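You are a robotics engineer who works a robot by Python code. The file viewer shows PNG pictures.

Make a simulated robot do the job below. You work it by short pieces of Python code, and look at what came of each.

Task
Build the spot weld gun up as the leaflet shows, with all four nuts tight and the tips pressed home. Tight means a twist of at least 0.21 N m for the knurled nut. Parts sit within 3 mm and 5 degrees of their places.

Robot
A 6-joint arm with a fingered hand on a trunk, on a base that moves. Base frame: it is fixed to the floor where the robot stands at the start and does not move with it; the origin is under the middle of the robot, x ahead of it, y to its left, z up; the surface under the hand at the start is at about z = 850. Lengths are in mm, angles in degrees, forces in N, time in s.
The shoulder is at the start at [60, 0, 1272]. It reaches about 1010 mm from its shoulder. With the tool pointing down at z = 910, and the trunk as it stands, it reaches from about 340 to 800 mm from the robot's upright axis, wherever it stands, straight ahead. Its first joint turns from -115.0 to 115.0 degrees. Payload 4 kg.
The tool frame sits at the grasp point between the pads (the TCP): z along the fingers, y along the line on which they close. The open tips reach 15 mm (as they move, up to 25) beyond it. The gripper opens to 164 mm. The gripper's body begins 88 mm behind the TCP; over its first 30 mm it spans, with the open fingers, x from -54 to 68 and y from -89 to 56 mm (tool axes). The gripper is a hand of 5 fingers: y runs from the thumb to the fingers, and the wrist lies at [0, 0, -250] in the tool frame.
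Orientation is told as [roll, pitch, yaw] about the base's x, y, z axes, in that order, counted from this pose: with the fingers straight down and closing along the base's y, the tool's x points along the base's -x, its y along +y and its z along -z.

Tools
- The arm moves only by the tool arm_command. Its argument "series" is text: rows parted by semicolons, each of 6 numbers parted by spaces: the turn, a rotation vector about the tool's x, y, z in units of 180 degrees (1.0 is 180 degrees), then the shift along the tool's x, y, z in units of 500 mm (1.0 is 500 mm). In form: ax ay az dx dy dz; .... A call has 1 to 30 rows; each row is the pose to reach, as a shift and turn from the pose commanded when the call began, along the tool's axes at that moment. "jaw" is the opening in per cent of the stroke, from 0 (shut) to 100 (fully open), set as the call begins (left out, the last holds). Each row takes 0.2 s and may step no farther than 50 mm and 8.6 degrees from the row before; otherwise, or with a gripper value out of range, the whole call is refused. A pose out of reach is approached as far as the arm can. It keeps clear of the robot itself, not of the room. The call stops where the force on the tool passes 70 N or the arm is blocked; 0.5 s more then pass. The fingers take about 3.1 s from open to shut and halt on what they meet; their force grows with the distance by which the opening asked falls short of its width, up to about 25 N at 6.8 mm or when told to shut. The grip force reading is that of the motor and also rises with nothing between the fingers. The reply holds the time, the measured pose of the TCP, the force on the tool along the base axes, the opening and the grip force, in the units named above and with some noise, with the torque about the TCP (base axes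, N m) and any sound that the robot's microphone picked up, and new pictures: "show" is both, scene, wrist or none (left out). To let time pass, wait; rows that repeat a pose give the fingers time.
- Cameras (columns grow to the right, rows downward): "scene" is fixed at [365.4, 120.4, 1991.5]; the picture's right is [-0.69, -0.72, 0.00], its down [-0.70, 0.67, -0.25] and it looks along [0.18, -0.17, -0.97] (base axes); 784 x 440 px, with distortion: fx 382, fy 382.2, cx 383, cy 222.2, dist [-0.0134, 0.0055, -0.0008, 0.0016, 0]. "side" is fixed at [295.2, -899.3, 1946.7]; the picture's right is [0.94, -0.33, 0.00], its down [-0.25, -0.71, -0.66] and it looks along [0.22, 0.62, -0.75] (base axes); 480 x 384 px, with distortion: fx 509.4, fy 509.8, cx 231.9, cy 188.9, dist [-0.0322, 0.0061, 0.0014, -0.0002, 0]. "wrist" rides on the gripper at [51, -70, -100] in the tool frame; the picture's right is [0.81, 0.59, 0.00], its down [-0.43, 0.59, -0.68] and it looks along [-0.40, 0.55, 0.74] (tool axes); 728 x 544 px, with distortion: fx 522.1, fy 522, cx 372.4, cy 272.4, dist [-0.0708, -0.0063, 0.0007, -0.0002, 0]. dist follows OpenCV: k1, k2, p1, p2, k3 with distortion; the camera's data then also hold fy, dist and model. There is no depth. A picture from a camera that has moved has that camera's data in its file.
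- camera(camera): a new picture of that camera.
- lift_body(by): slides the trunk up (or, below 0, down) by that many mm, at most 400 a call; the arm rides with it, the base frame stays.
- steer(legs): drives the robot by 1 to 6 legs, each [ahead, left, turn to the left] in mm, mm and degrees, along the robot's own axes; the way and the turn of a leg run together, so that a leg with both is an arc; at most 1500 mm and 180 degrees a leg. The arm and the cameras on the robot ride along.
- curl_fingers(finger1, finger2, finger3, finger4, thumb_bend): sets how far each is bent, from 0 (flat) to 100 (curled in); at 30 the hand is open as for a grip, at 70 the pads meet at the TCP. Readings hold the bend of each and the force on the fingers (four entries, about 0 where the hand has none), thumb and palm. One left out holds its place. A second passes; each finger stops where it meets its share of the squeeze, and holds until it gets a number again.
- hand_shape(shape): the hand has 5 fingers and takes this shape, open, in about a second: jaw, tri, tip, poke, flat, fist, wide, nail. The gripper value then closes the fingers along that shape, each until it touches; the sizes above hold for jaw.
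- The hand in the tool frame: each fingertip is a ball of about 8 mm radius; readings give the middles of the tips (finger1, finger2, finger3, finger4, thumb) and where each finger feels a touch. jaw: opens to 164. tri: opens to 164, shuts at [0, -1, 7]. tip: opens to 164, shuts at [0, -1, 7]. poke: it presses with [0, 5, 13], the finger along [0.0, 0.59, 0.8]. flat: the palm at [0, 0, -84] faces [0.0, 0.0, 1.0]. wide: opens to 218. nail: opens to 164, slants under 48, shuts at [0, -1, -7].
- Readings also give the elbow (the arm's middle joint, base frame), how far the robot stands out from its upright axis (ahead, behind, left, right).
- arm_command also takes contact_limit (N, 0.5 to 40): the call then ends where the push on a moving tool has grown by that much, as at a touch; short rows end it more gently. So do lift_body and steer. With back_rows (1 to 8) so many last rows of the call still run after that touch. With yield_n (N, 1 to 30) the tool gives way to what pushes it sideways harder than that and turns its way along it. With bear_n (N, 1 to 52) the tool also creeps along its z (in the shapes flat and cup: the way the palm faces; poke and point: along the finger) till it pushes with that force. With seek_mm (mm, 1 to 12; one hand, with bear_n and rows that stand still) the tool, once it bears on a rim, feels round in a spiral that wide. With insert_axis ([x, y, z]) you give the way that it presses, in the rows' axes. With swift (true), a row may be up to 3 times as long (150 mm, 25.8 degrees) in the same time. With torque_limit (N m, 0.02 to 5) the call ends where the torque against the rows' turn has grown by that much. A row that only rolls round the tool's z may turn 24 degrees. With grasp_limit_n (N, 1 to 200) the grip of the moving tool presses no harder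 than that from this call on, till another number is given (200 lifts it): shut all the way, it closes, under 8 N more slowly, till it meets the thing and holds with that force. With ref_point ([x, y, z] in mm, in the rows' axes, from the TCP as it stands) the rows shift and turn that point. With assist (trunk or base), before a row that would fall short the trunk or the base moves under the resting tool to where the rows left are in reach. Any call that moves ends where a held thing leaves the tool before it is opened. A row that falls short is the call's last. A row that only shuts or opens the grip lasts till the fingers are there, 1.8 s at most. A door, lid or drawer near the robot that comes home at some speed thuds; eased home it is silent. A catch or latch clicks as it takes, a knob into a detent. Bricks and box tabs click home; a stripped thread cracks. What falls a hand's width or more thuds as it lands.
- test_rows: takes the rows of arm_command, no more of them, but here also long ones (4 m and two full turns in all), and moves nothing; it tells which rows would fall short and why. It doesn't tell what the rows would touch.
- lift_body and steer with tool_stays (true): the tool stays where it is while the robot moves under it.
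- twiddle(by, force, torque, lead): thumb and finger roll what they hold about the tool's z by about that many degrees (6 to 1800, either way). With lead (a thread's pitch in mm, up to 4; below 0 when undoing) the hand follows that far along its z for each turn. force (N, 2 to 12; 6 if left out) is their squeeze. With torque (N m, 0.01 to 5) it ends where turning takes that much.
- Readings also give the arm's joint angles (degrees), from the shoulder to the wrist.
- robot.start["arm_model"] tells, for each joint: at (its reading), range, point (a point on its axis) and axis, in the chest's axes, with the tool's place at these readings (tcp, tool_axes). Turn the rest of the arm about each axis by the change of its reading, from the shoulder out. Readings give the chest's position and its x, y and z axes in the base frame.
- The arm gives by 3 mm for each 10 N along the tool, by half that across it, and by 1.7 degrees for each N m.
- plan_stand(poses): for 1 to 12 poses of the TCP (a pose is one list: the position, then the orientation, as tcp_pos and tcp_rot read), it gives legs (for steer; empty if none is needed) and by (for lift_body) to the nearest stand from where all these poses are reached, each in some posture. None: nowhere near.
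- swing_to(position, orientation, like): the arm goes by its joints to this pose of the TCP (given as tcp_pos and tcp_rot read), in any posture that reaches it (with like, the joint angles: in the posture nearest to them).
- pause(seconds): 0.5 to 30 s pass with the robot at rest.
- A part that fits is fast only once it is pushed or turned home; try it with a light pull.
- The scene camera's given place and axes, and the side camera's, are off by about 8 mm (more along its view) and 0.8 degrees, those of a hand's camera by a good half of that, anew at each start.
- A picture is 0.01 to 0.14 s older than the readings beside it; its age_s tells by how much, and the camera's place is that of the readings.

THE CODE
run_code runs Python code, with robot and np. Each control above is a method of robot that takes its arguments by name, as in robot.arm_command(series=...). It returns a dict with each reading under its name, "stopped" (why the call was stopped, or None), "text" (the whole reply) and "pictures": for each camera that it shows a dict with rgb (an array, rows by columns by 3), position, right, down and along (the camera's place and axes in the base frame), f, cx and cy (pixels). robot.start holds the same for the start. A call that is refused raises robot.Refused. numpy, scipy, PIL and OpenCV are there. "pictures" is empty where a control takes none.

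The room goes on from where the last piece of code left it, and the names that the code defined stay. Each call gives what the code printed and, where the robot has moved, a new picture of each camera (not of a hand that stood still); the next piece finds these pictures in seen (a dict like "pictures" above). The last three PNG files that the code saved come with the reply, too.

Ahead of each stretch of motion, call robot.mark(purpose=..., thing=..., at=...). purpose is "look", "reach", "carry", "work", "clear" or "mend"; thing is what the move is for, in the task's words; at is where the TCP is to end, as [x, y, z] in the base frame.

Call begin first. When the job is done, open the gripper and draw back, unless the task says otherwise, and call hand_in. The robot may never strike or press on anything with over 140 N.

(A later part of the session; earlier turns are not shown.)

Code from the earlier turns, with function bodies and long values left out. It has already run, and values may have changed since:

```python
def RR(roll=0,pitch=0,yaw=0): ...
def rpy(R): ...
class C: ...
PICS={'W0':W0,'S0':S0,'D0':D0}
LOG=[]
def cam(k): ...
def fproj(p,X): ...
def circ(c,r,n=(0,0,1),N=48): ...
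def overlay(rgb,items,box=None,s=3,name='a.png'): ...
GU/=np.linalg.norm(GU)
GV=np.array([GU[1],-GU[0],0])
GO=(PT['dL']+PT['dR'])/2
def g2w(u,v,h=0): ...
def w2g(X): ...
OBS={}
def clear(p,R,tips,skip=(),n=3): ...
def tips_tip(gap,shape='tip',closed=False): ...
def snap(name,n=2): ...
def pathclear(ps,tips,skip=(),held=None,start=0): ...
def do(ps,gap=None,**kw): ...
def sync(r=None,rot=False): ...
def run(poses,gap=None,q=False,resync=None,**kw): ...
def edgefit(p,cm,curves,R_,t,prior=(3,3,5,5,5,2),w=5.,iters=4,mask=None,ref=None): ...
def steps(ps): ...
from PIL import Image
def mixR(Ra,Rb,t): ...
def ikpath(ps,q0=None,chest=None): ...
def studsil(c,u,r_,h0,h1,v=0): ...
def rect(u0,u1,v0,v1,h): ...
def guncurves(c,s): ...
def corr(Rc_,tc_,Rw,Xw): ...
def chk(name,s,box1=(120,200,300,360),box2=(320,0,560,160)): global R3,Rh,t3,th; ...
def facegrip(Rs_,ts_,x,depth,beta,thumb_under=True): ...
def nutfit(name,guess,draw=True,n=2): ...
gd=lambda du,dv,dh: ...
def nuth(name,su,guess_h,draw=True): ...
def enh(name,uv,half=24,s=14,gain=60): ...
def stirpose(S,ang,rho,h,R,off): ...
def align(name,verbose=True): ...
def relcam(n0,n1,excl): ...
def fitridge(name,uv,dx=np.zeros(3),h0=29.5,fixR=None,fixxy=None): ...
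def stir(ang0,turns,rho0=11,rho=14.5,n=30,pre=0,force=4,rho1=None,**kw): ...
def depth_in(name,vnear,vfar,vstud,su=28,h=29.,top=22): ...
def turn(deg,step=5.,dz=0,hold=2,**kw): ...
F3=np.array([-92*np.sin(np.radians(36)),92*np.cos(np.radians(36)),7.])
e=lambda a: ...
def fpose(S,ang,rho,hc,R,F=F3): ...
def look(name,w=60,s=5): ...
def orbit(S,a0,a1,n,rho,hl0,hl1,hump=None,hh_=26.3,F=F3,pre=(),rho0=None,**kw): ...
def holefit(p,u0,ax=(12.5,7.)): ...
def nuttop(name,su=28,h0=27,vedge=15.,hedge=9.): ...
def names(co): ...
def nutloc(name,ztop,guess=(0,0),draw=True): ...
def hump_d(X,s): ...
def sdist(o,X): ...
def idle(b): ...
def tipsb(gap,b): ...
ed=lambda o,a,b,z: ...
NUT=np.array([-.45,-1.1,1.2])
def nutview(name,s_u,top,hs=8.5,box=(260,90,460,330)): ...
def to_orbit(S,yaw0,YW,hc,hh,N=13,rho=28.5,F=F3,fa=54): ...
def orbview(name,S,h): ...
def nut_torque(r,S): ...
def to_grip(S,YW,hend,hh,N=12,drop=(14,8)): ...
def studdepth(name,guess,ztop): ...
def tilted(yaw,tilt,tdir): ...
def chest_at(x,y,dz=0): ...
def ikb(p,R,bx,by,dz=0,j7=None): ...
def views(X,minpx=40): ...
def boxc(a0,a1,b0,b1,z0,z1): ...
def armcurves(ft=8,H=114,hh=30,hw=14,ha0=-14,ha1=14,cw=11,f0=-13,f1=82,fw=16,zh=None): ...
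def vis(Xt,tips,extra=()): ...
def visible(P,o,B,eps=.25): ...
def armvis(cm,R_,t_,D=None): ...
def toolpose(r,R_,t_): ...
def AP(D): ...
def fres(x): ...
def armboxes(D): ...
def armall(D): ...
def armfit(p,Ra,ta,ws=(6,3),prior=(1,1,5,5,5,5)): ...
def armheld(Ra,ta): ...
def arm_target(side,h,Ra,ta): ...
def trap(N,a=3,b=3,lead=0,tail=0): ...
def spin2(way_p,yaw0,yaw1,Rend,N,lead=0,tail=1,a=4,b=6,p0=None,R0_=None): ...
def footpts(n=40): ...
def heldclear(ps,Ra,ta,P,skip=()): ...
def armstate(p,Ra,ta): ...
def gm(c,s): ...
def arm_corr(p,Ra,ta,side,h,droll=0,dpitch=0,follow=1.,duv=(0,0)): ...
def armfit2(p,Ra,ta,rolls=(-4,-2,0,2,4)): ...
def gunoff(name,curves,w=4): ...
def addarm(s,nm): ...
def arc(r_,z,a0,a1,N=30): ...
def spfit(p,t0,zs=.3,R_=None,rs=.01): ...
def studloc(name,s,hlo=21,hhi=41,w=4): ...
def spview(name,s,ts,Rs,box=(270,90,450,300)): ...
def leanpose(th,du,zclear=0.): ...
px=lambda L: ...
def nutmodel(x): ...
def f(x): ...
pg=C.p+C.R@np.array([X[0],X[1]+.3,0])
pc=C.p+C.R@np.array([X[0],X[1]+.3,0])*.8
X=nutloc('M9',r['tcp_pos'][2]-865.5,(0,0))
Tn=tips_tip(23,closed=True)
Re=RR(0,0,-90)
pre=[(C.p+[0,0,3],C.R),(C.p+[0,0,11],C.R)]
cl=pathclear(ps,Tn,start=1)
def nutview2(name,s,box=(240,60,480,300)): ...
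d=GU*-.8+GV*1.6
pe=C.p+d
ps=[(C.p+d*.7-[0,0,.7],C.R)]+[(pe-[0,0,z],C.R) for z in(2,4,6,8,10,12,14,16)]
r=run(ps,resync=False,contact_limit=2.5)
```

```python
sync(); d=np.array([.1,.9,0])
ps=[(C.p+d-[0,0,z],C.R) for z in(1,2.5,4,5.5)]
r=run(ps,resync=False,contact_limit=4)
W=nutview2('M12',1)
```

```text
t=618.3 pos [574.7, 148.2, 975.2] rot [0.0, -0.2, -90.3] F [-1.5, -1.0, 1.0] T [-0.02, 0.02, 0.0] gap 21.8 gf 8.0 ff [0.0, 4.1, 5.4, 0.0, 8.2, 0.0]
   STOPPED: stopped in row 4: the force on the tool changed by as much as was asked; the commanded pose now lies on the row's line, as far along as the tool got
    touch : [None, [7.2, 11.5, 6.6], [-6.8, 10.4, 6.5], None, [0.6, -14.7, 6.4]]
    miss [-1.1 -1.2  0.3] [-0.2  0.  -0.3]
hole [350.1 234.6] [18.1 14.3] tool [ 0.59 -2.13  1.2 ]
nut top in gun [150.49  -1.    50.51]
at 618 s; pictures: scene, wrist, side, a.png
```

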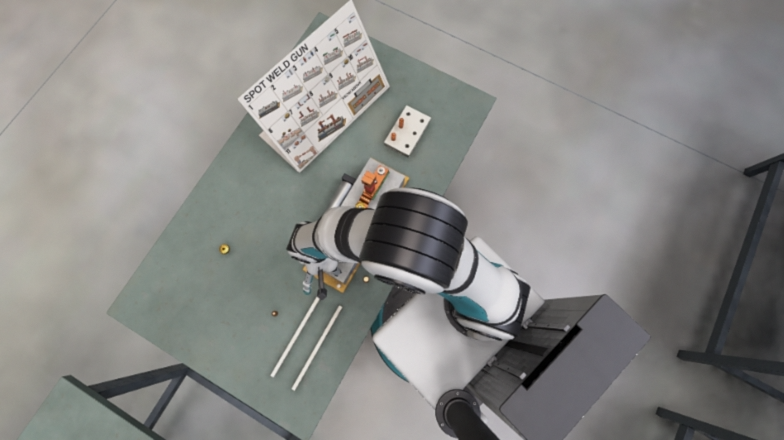

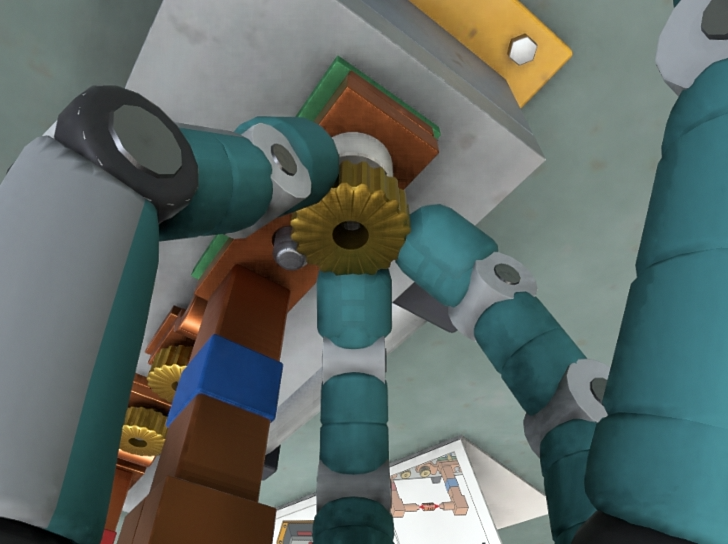

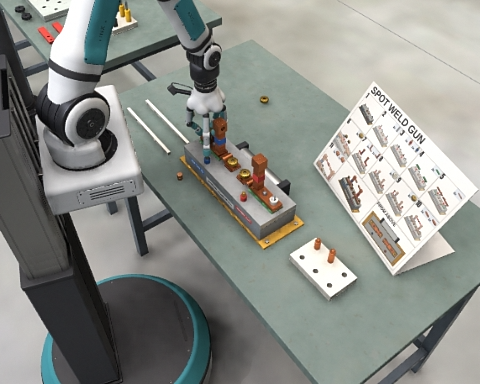

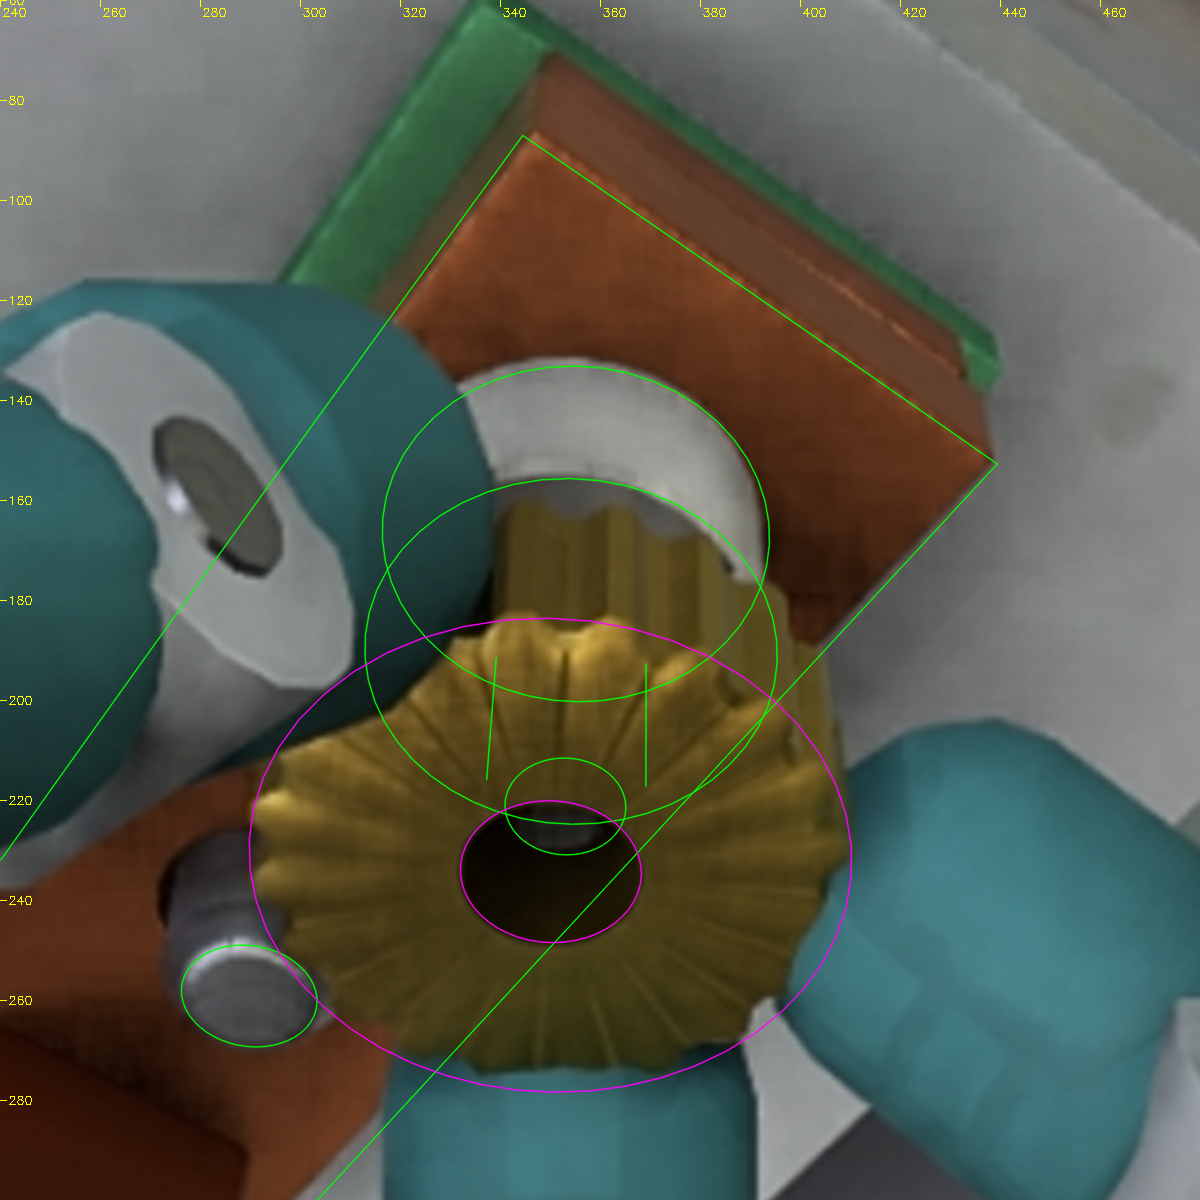

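```python
print(studdepth('M12',NUT[:2],1.2))
for l in LOG:
    if l.get('finger_gap',0)>150 and l['t']>380: print(l['t'],l['tcp_pos'],l['tcp_rot'][2],l['ft_force'],l['finger forces'][:5],l['fingertips'][2],l.get('touch',[None]*5)[2])
print(LOG[-1]['fingertips'])
SL=g2w(150,0,0); 
def tips_open(g):
    t=tips_tip(g); 
    return t
YW=-90; R_=RR(0,0,YW)
for a in range(0,360,45): print(a,clear(fpose(SL,a,20,44,R_),R_,tips_tip(168),skip=('studL',),n=3),ikb(fpose(SL,a,20,44,R_),R_,182.7,-29.3)[0])
```

```text
(5.68, array([350.1, 234.6]))
381.3 [692.8, 76.6, 956.9] 142.7 [0.3, 0.8, 4.3] [0.0, 0.0, 7.1, 0.0, 0.0] [-44.7, 64.0, 11.7] [-48.4, 69.8, 14.1]
382.6 [715.3, 64.6, 956.1] 142.6 [2.7, 1.3, 0.4] [0.1, 0.0, 2.8, 0.1, 0.0] [-50.5, 71.9, 6.8] [-54.4, 80.2, 5.6]
383.9 [703.3, 43.1, 956.5] 143.2 [0.4, -0.8, 0.0] [0.0, 0.1, 1.4, 0.1, 0.1] [-54.6, 78.5, 4.5] [-59.2, 72.8, 4.7]
390.4 [681.2, 53.8, 953.7] 143.1 [-1.9, -1.3, 1.2] [0.1, 0.1, 1.9, 0.0, 0.0] [-55.9, 77.0, 5.1] [-52.6, 69.5, 3.5]
396.9 [684.0, 54.6, 950.9] 143.4 [-5.7, -3.4, 1.2] [0.0, 0.0, 6.1, 0.1, 0.0] [-54.9, 79.6, 3.8] [-52.1, 74.3, 2.9]
400.6 [697.7, 54.6, 955.7] 144.2 [26.5, 0.4, -0.6] [0.0, 0.0, 27.5, 0.0, 0.0] [-36.4, 67.4, 10.9] [-45.0, 70.8, 10.4]
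401.8 [720.6, 41.8, 961.8] 143.1 [0.6, -0.9, -0.7] [0.0, 0.0, 0.1, 0.0, 0.0] [-64.1, 83.0, -1.3] None
435.1 [566.1, -43.8, 957.4] -32.3 [0.5, -0.2, 0.4] [0.0, 0.1, 0.0, 0.0, 0.0] [-53.4, 73.0, 6.7] None
441.6 [554.0, -50.0, 955.4] -32.0 [4.2, 3.2, 2.5] [0.0, 0.0, 4.5, 0.0, 0.0] [-55.7, 80.0, 4.2] [-52.2, 74.5, 3.1]
448.1 [553.1, -51.1, 953.4] -32.1 [3.0, 2.5, 1.4] [0.0, 0.0, 3.3, 0.0, 0.0] [-57.4, 78.6, 3.2] [-54.2, 74.4, 2.3]
454.6 [550.9, -51.7, 953.1] -32.3 [4.7, 2.5, 0.8] [0.0, 0.1, 4.9, 0.0, 0.0] [-59.3, 82.2, 2.6] [-54.4, 78.1, 2.8]
459.9 [537.5, -55.6, 960.2] -33.7 [0.2, -3.1, 6.8] [0.1, 0.0, 7.5, 0.1, 0.0] [-45.3, 67.4, 9.9] [-49.8, 70.3, 16.0]
460.8 [536.4, -54.1, 968.5] -33.1 [0.4, 0.0, -0.3] [0.0, 0.0, 0.0, 0.0, 0.1] [-51.1, 73.0, 6.4] None
[[89.3, -29.1, 5.5], [10.8, 15.4, 6.7], [-11.0, 14.1, 6.5], [-88.6, -28.9, 5.0], [-0.3, -18.9, 7.1]]
0 [(8.0, 'spL', 'f3.2'), (17.6, 'Lfoot', 'f3.2'), (26.6, 'dowL', 'f3.2')] [-40, 22, 135, 0, 22, 40]
45 [(8.1, 'spL', 'f3.2'), (17.5, 'Lfoot', 'f3.2'), (28.0, 'strapL', 'f3.2')] [-42, 23, 134, 0, 23, 42]
90 [(8.2, 'spL', 'f3.2'), (17.5, 'Lfoot', 'f3.2'), (27.9, 'strapL', 'f3.2')] [-44, 22, 135, 0, 22, 44]
135 [(8.2, 'spL', 'f3.2'), (17.5, 'Lfoot', 'f3.2'), (27.9, 'strapL', 'f3.2')] [-45, 21, 138, 0, 21, 45]
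180 [(8.2, 'spL', 'f3.2'), (17.7, 'Lfoot', 'f3.2'), (28.1, 'strapL', 'f3.2')] [-44, 20, 140, 0, 20, 44]
225 [(8.1, 'spL', 'f3.2'), (17.5, 'Lfoot', 'f3.2'), (23.6, 'dowL', 'f3.2')] [-42, 19, 141, 0, 20, 42]
270 [(8.1, 'spL', 'f3.2'), (14.3, 'dowL', 'f3.2'), (17.5, 'Lfoot', 'f3.2')] [-39, 20, 140, 0, 20, 39]
315 [(8.0, 'spL', 'f3.2'), (15.7, 'dowL', 'f3.2'), (17.5, 'Lfoot', 'f3.2')] [-39, 21, 137, 0, 21, 39]
at 618 s; pictures: none, as the robot has not moved
```

```python
sync(rot=True); R_=RR(0,0,YW); fa=YW+54
pe=fpose(SL,fa,27,46,R_); p0=C.p.copy(); Rs_=C.R.copy()
ps=[(p0,Rs_)]*3+[(p0+(pe-p0)*s_,mixR(Rs_,R_,s_)) for s_ in trap(14,1.5,2)]
def timedclear(ps,g0,g1,rate,lag,skip):
    out={}
    for i,(p_,R2) in enumerate(ps):
        g=g0+np.sign(g1-g0)*min(abs(g1-g0),max(0,(i+1)*.2-lag)*rate)
        for w in clear(p_,R2,tips_tip(round(g)),skip,3):
            if w[1] not in out or w[0]<out[w[1]][0]: out[w[1]]=w+(i,)
    return sorted(out.values())[:3]
OBS['nutLo']=('c',SL[:2],14.3,GO[2]+40,GO[2]+51)
for rate,lag in((53,0),(45,.3),(80,0)): print(timedclear(ps,24,168,rate,lag,('studL',)))
robot.mark(purpose="work",thing="knurled nut",at=list(pe.round()))
r=do(ps,gap=164,resync=False); print(r['fingertips'])
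orbview('M13',SL,50.6)
```

```text
[(0.6, 'nutLo', 'f3.2', 16), (6.6, 'Lhead', 'f3.0', 5), (10.7, 'Lcol', 'f3.1', 8)]
[(-3.8, 'nutLo', 'f5.2', 0), (6.6, 'Lhead', 'f3.0', 0), (7.8, 'spL', 'f5.2', 0)]
[(0.6, 'nutLo', 'f3.2', 16), (6.5, 'Lhead', 'f3.0', 6), (10.9, 'Lcol', 'f3.1', 8)]
t=625.0 pos [522.7, 189.1, 976.2] rot [0.0, 0.1, -90.0] F [-0.1, -0.4, -0.4] T [0.0, -0.03, 0.01] gap 164.3 gf 0.0 ff [0.0, 0.1, 0.0, 0.1, 0.1, 0.1]
    miss [ 1.6  2.3 -0.3] [ 0.1  0.  -0. ]
[[113.7, -37.3, -11.3], [52.9, 72.8, 7.3], [-52.9, 72.9, 6.9], [-110.7, -34.2, -9.0], [-0.1, -89.3, 6.9]]
at 625 s; pictures: scene, wrist, side, a.png
```

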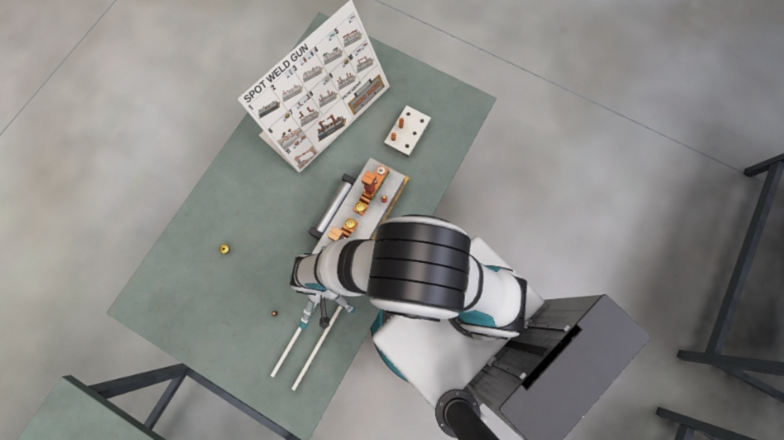

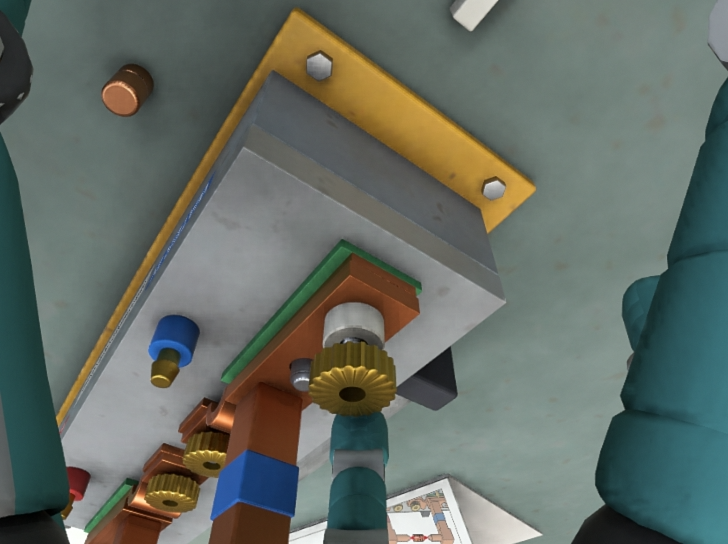

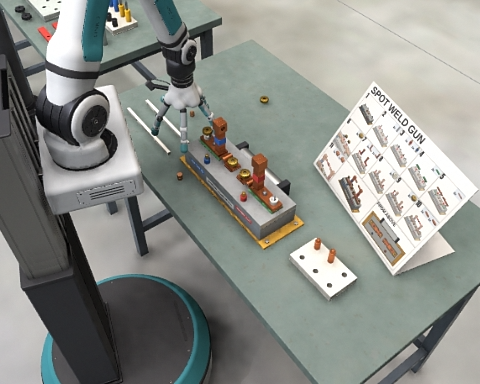

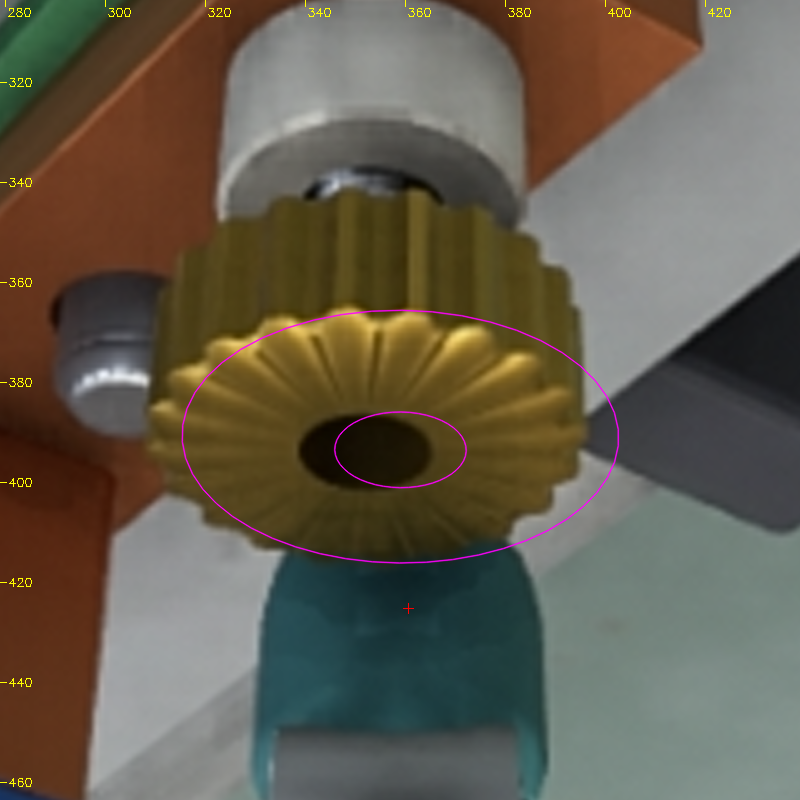

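```python
C.p=C.p+np.array([1.4,2.0,0])
def nuth(name,s,h0):
    p_=PICS[name]; c_=cam(name)
    cvs=[arcw(c_,g2w(s*150,0,19.3),11,-80,80),arcw(c_,g2w(s*150,0,30.3),10.9,-70,70)]+rect(s*73,s*168,-16,16,19)[1:2]
    import io,contextlib
    with contextlib.redirect_stdout(io.StringIO()): _,t_=edgefit(p_,c_,[x-GO for x in cvs],np.eye(3),GO.copy(),prior=(.001,.001,.001,3,3,.3),w=7)
    d=t_-GO; el=fproj(c_,circ(g2w(s*150,0,h0)+d,4.3)); uv,ax=holefit(p_,el.mean(0),np.ptp(el,axis=0)/2)
    hs=np.arange(h0-8,h0+8,.02); vv=fproj(c_,np.array([g2w(s*150,0,h)+d for h in hs])); h=hs[np.linalg.norm(vv-uv,axis=1).argmin()]
    u=uv; overlay(p_['rgb'],[(c_,x+d,(0,255,0)) for x in cvs]+[(c_,circ(g2w(s*150,0,h)+d,4.3),(255,0,255)),(c_,circ(g2w(s*150,0,h)+d,14.3),(255,0,255))],(u[0]-80,u[1]-110,u[0]+80,u[1]+50),5,'a.png')
    print(name,'nut top h',h.round(2),'offset',d.round(1)); return h
def arcw(c_,X,r_,a0,a1,N=30):
    d=np.array(c_['position'])-X; t=np.radians(np.linspace(a0,a1,N))+np.arctan2(d[1],d[0]); return X+r_*np.c_[np.cos(t),np.sin(t),0*t]
h0=nuth('M13',1,50.6)
r=orbit(SL,fa,fa-720,30,12.5,46,44.8,rho0=27)
p=snap('M14',2); h1=nuth('M14',1,49.5); print(r['fingertips'][2])
```

```text
M13 nut top h 47.88 offset [-6.2  5.7  8.2]
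t=631.4 pos [500.7, 197.4, 979.7] rot [0.7, -0.4, -89.7] F [-27.8, 19.1, 11.0] T [-0.26, -0.36, 0.09] gap 163.5 gf 0.1 ff [0.0, 0.1, 33.7, 0.0, 0.0, 0.0]
    touch : [None, None, [-42.1, 61.8, 13.2], None, None]
    miss [-8.7  2.   4.4] [-0.4 -0.7  0.3]
M14 nut top h 54.96 offset [ 0.  -0.6  0. ]
[-34.0, 57.8, 12.7]
at 631 s; pictures: scene, wrist, side, a.png
```

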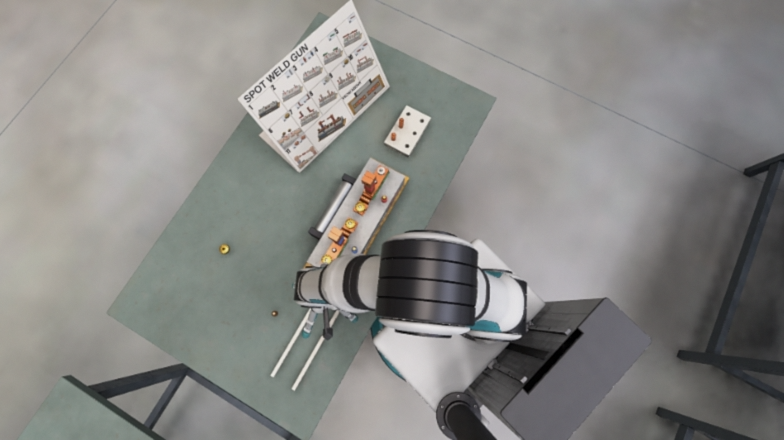

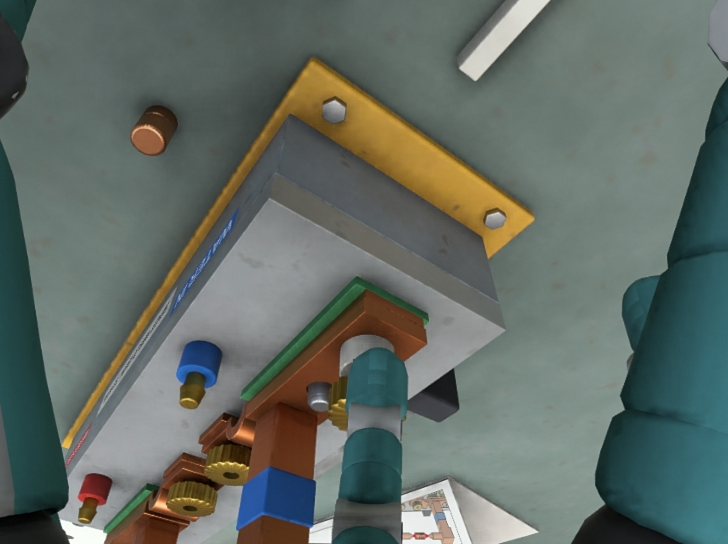

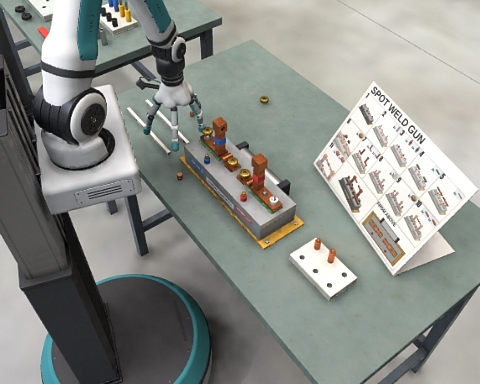

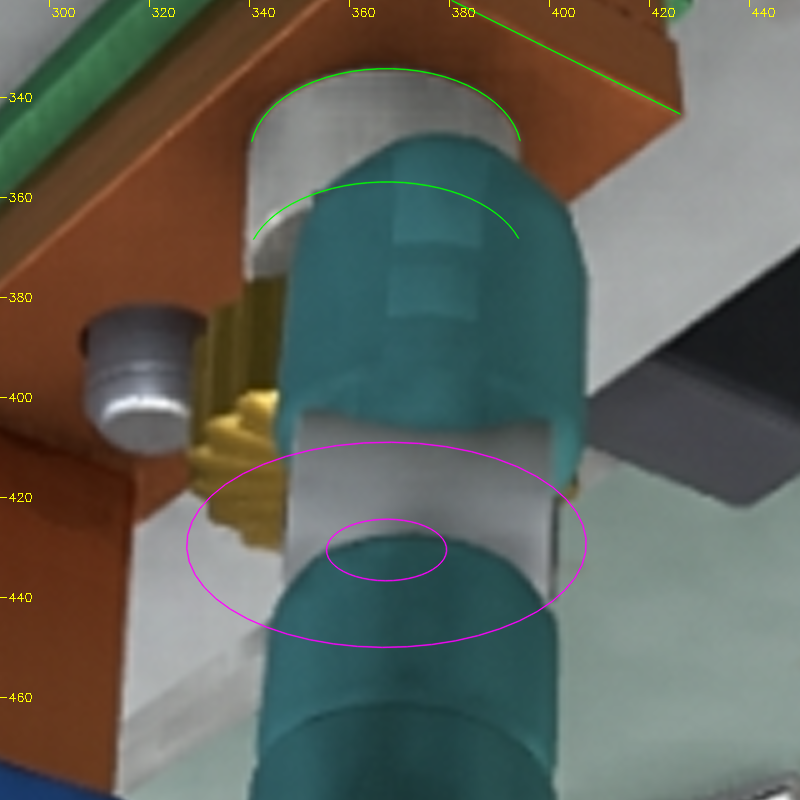

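```python
c=cam('M14'); c3=cam('M13'); d3=np.array([0,0,0.])
t1=overlay(PICS['M14']['rgb'],[(c,circ(g2w(150,0,h)+[0,-.6,0],14.3),col) for h,col in((50.6,(255,0,255)),(40.6,(255,0,255)))]+[(c,circ(g2w(150,0,30.3)+[0,-.6,0],10.9),(0,255,0))],(300,320,440,460),6,None)
t2=overlay(PICS['M13']['rgb'],[(c3,circ(g2w(150,0,h),14.3),col) for h,col in((50.6,(255,0,255)),(40.6,(255,0,255)))]+[(c3,circ(g2w(150,0,30.3),10.9),(0,255,0))],(285,295,425,435),6,None)
Image.fromarray(np.hstack([t2,t1])).save('a.png')
print(r['text']); print([ (j['at'],j['range']) for j in robot.start['arm_model']['joints']] if 'joints' in robot.start['arm_model'] else robot.start['arm_model'])
for l in LOG:
    if 405<l['t']<436: print(l['t'],l['tcp_pos'],l['tcp_rot'][2],l['finger_gap'],l['ft_force'],l['torque'][2])
```

```text
t: 631.4
tcp_pos: [500.7, 197.4, 979.7]
tcp_rot: [0.7, -0.4, -89.7]
ft_force: [-27.8, 19.1, 11.0]
torque: [-0.26, -0.36, 0.09]
finger_gap: 163.5
gripper_force: 0.1
shape: tip
bend: [0.0, 30.0, 40.0, 0.0, 31.0]
finger forces: [0.0, 0.1, 33.7, 0.0, 0.0, 0.0]
fingertips: [[113.7, -37.3, -11.3], [52.9, 72.8, 7.3], [-34.0, 57.8, 12.7], [-110.9, -35.6, -8.7], [-0.1, -89.3, 6.9]]
touch: [-, -, [-42.1, 61.8, 13.2], -, -]
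joint angles: [-40.9, 19.8, 0.0, 138.5, -1.5, 21.4, 42.0]
elbow: [360.9, 72.2, 1591.2]
joints allow a turn about the tool's z of: [130.0, -210.0]
trunk travel left (down, up): [-800.0, 190.0]
robot x, y, heading: [182.4, -28.9, 0.2]
stands out: [403.0, 333.0, 352.0, 308.0]
chest position: [179.3, -23.3, 1271.4]
chest axes: [[1.0, 0.0006, 0.0031], [-0.0006, 1.0, -0.0038], [-0.0031, 0.0038, 1.0]]
{'at': [-0.09, 19.78, 0.0, 125.48, -0.02, 34.74, -89.88], 'range': [[-112.0, 112.0], [-18.0, 155.0], [0.0, 0.0], [2.0, 147.0], [-164.0, 164.0], [-81.0, 81.0], [-172.0, 172.0]], 'point': [[58.6, -1.0, -99.6], [58.5, -1.1, 0.4], [94.2, -1.1, 100.0], [214.1, -1.1, 319.3], [320.0, -0.8, 235.4], [476.9, -0.4, 9.7], [476.9, -0.3, -60.3]], 'axis': [[0.0012, 0.0008, -1.0], [-0.0017, 1.0, 0.0008], [0.0, 0.0, 0.0], [-0.0017, 1.0, 0.0008], [0.5708, 0.0016, -0.8211], [-0.0019, 1.0, 0.0006], [0.0011, 0.0006, -1.0]], 'slides': [False, False, False, False, False, False, False], 'tcp': [477.1, -0.2, -240.4], 'tool_axes': [[-1.0, 0.0002, -0.0011], [0.0002, 1.0, 0.0006], [0.0011, 0.0006, -1.0]]}
405.9 [609.4, 32.4, 959.6] -103.2 34.9 [-0.1, -0.6, 0.0] 0.01
407.0 [609.5, 32.0, 951.2] -103.2 34.9 [0.5, -0.8, 0.2] -0.01
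408.5 [609.7, 32.3, 950.7] -103.3 22.9 [0.4, 0.6, 0.0] -0.07
411.0 [608.9, 32.3, 950.0] -122.9 22.9 [-1.1, 0.3, 0.5] 0.3
412.1 [608.3, 32.4, 963.9] -114.4 37.6 [-0.1, -0.3, -0.6] 0.0
415.3 [537.2, 420.5, 889.6] -124.1 38.9 [-0.4, 0.3, -0.2] -0.02
416.8 [506.6, 391.5, 878.1] -144.3 32.7 [-0.2, -0.3, 0.0] 0.0
417.9 [508.0, 390.9, 865.4] -144.2 32.7 [0.7, -0.1, 0.4] -0.02
419.6 [508.1, 391.1, 865.6] -144.2 21.2 [0.5, -0.9, 1.0] 0.0
420.7 [508.5, 390.1, 888.0] -144.2 21.2 [-0.6, 0.1, 0.0] 0.0
426.3 [626.0, -20.6, 968.8] -32.3 21.5 [-1.0, 0.4, -0.3] -0.02
428.5 [627.3, -20.5, 955.9] -32.3 21.2 [1.2, -0.9, -0.5] 0.02
429.6 [626.4, -20.5, 955.5] -32.3 86.4 [-0.2, -3.4, 2.1] 0.0
431.5 [626.5, -20.0, 955.5] -92.3 90.0 [-2.4, 0.0, 1.3] 0.06
435.1 [566.1, -43.8, 957.4] -32.3 164.1 [0.5, -0.2, 0.4] 0.03
at 631 s; pictures: a.png
```

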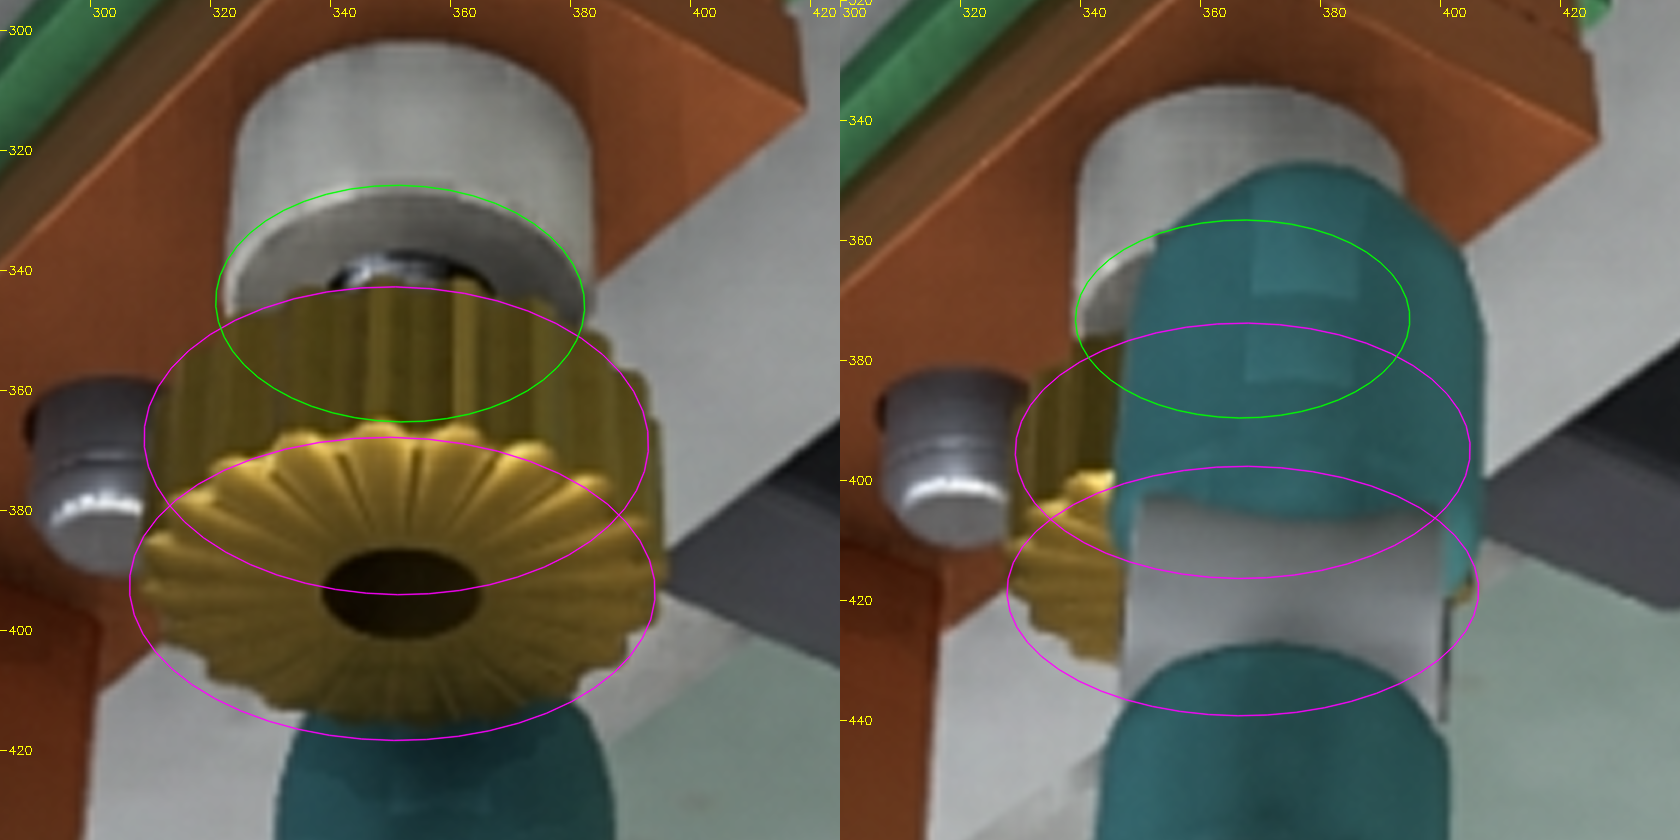

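```python
def epose(S,ang,rr,rl,h,R):
    f_=rpy(R)[2]+54; a=np.radians(ang-f_); return S+rr*np.cos(a)*e(f_)+rl*np.sin(a)*e(f_+90)+[0,0,h]-R@F3
def eorbit(S,a0,a1,n,rr,rl,h0,h1,pre=(),**kw):
    R=C.R; ps=list(pre)+[(epose(S,a,rr,rl,h0+(h1-h0)*(i+1)/n,R),R) for i,a in enumerate(np.linspace(a0,a1,n+1)[1:])]
    return run(ps,resync=False,**kw)
robot.mark(purpose="mend",thing="knurled nut",at=list(epose(SL,fa+180,15,18,45,C.R).round()))
pe=epose(SL,fa+180,15,18,45.3,C.R); pre=[(C.p+(pe-C.p)*s_,C.R) for s_ in(.3,.7,1)]
r=eorbit(SL,fa+180,fa+180-540,24,14.5,18.5,45.3,44.6,pre=pre)
p=snap('M15',2); print(r['fingertips'][2]); c=cam('M15')
def nuth(name,s,h0):
    p_=PICS[name]; c_=cam(name)
    cvs=[arcw(c_,g2w(s*150,0,19.5),11,-80,80),arcw(c_,g2w(s*150,0,30.6),10.7,-60,60)]+studsil(c_,s*150,11,21,29)
    import io,contextlib
    with contextlib.redirect_stdout(io.StringIO()): _,t_=edgefit(p_,c_,[x-GO for x in cvs],np.eye(3),GO.copy(),prior=(.0001,.0001,.0001,3,3,.001),w=6)
    d=t_-GO; el=fproj(c_,circ(g2w(s*150,0,h0)+d,4.3)); uv,ax=holefit(p_,el.mean(0),np.ptp(el,axis=0)/2)
    hs=np.arange(h0-8,h0+8,.02); vv=fproj(c_,np.array([g2w(s*150,0,h)+d for h in hs])); h=hs[np.linalg.norm(vv-uv,axis=1).argmin()]
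    u=uv; overlay(p_['rgb'],[(c_,x+d,(0,255,0)) for x in cvs]+[(c_,circ(g2w(s*150,0,h)+d,4.3),(255,0,255)),(c_,circ(g2w(s*150,0,h)+d,14.3),(255,0,255))],(u[0]-80,u[1]-110,u[0]+80,u[1]+50),5,'a.png')
    print(name,'nut top h',h.round(2),'offset',d.round(1)); return h
nuth('M13',1,49.5); nuth('M15',1,49)
```

```text
t=637.3 pos [505.8, 192.7, 985.4] rot [2.7, -2.0, -88.6] F [-20.8, -0.1, 28.4] T [-1.23, -1.64, -0.91] gap 163.0 gf 0.0 ff [0.1, 0.0, 59.6, 0.1, 0.1, 0.1]
    touch : [None, None, [-44.9, 66.8, 18.3], None, None]
    miss [-5.2 -1.5 10.3] [-2.  -2.7  1.4]
[-42.1, 62.0, 10.8]
M13 nut top h 50.2 offset [0.4 0.4 0. ]
M15 nut top h 42.94 offset [ 1.  -1.7  0. ]
at 637 s; pictures: scene, wrist, side, a.png
```

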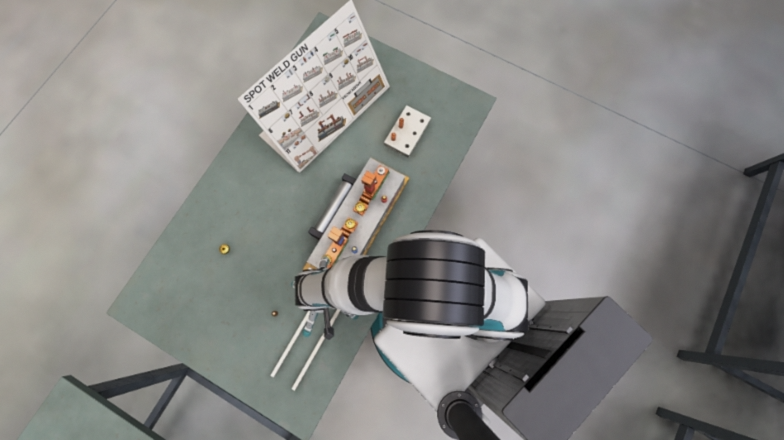

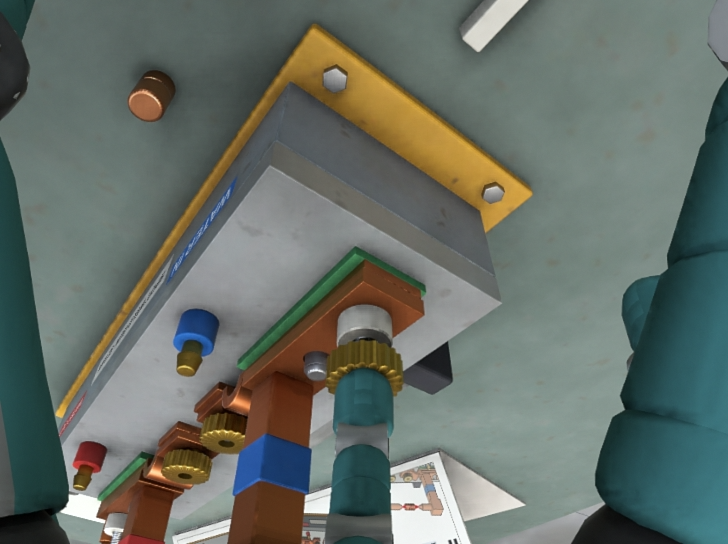

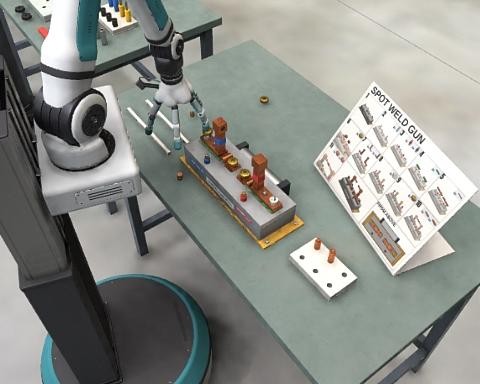

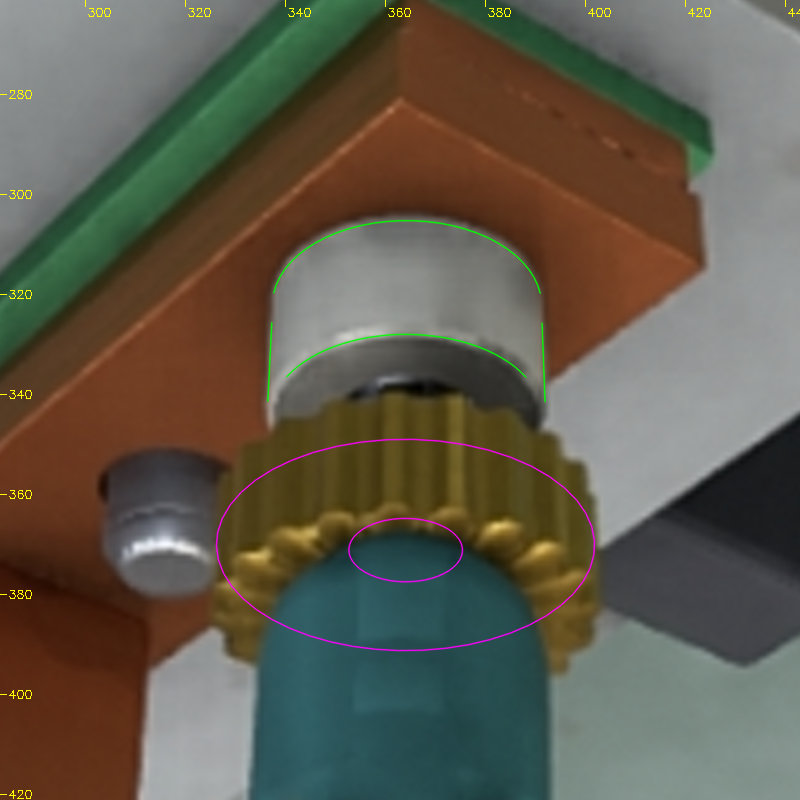

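```python
R_=C.R
ps=[(epose(SL,fa,r_,18,h,R_),R_) for r_,h in((11,50),(8,56),(9,60),(17,60),(26,56),(28,48),(27,42.5))]
r=run(ps,resync=False)
p=snap('M16',2); h=nuth('M16',1,49); print(r['fingertips'][2]); 
Xt=RR(*r['tcp_rot']).T@(SL+[0,0,h]-r['tcp_pos']); print(Xt,C.R.T@(SL+[0,0,h]-C.p))
```

```text
t=639.2 pos [513.1, 190.8, 987.3] rot [3.3, -1.6, -88.2] F [-35.0, 14.6, 44.3] T [-1.57, -2.12, -0.55] gap 163.4 gf 0.1 ff [0.1, 0.0, 91.1, 0.0, 0.0, 0.1]
    touch : [None, None, [-44.0, 58.3, 18.9], None, None]
    miss [-8.   4.  14.3] [-1.5 -3.3  1.8]
M16 nut top h 43.56 offset [1.  0.2 0. ]
[-40.5, 54.9, 14.2]
[-43.48  57.88  24.85] [-38.21  52.59   5.94]
at 639 s; pictures: scene, wrist, side, a.png
```

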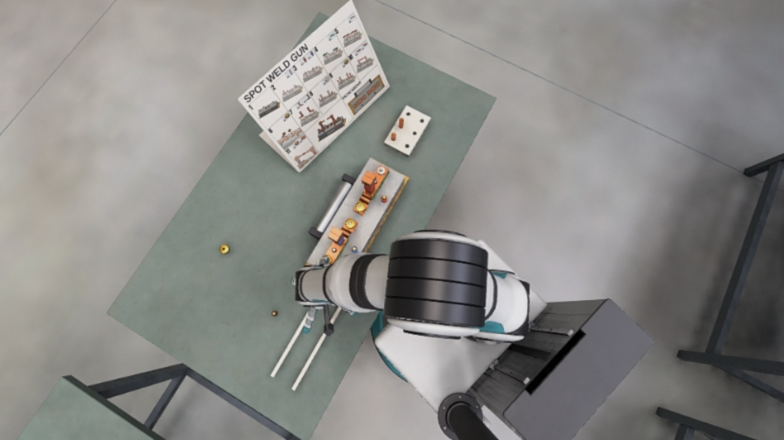

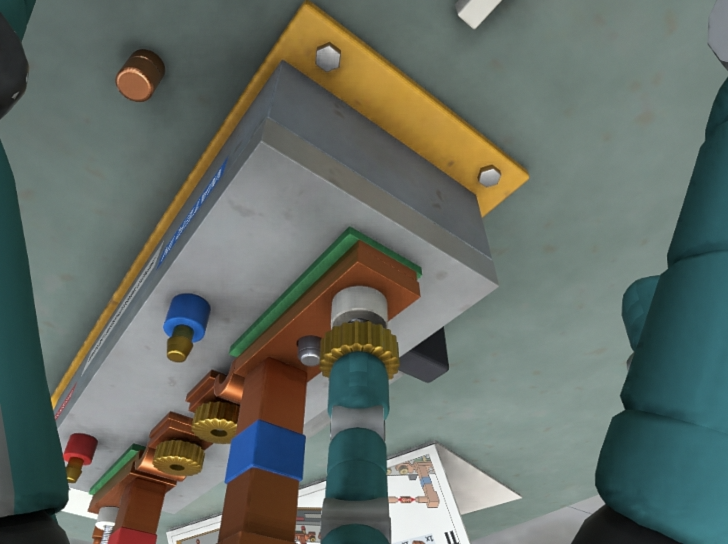

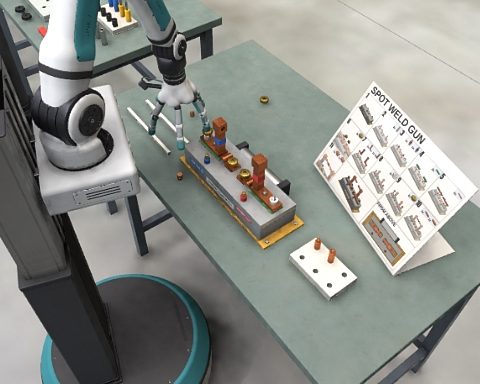

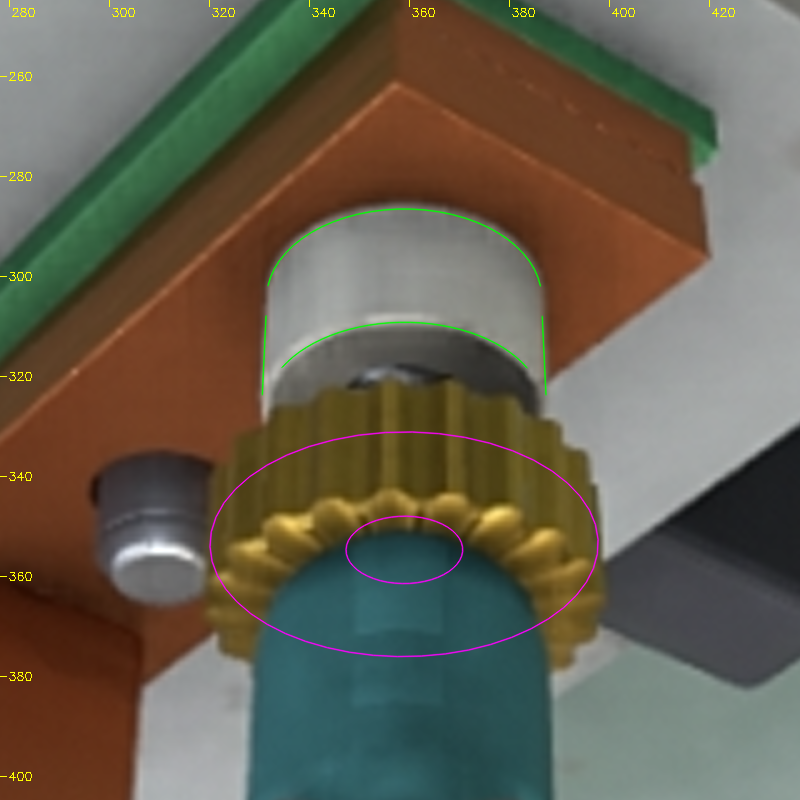

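```python
ps=[(epose(SL,fa,r_,18,h,R_),R_) for r_,h in((16,50),(6,57),(3,62),(3,66),(5,68))]
r=run(ps,resync=False)
p=snap('M17',2); h=nuth('M17',1,49); print(r['fingertips'][2],r['chest position'],r['robot x, y, heading'])
Xt=RR(*r['tcp_rot']).T@(SL+[0,0,h]-r['tcp_pos']); print(Xt,C.R.T@(SL+[0,0,h]-C.p))
```

```text
t=640.7 pos [502.7, 199.6, 998.8] rot [0.0, 0.1, -89.8] F [-0.1, 0.4, -0.1] T [0.02, 0.02, -0.01] gap 164.1 gf 0.1 ff [0.0, 0.1, 0.1, 0.0, 0.0, 0.0]
    miss [-0.6 -0.2  0.3] [0.1 0.  0.2]
M17 nut top h 49.2 offset [-0.5  0.7  0. ]
[-56.0, 78.1, 3.7] [184.5, -25.7, 1271.2] [182.8, -29.3, 0.2]
[-51.27  70.79  26.03] [-51.14  70.38  25.8 ]
at 641 s; pictures: scene, wrist, side, a.png
```

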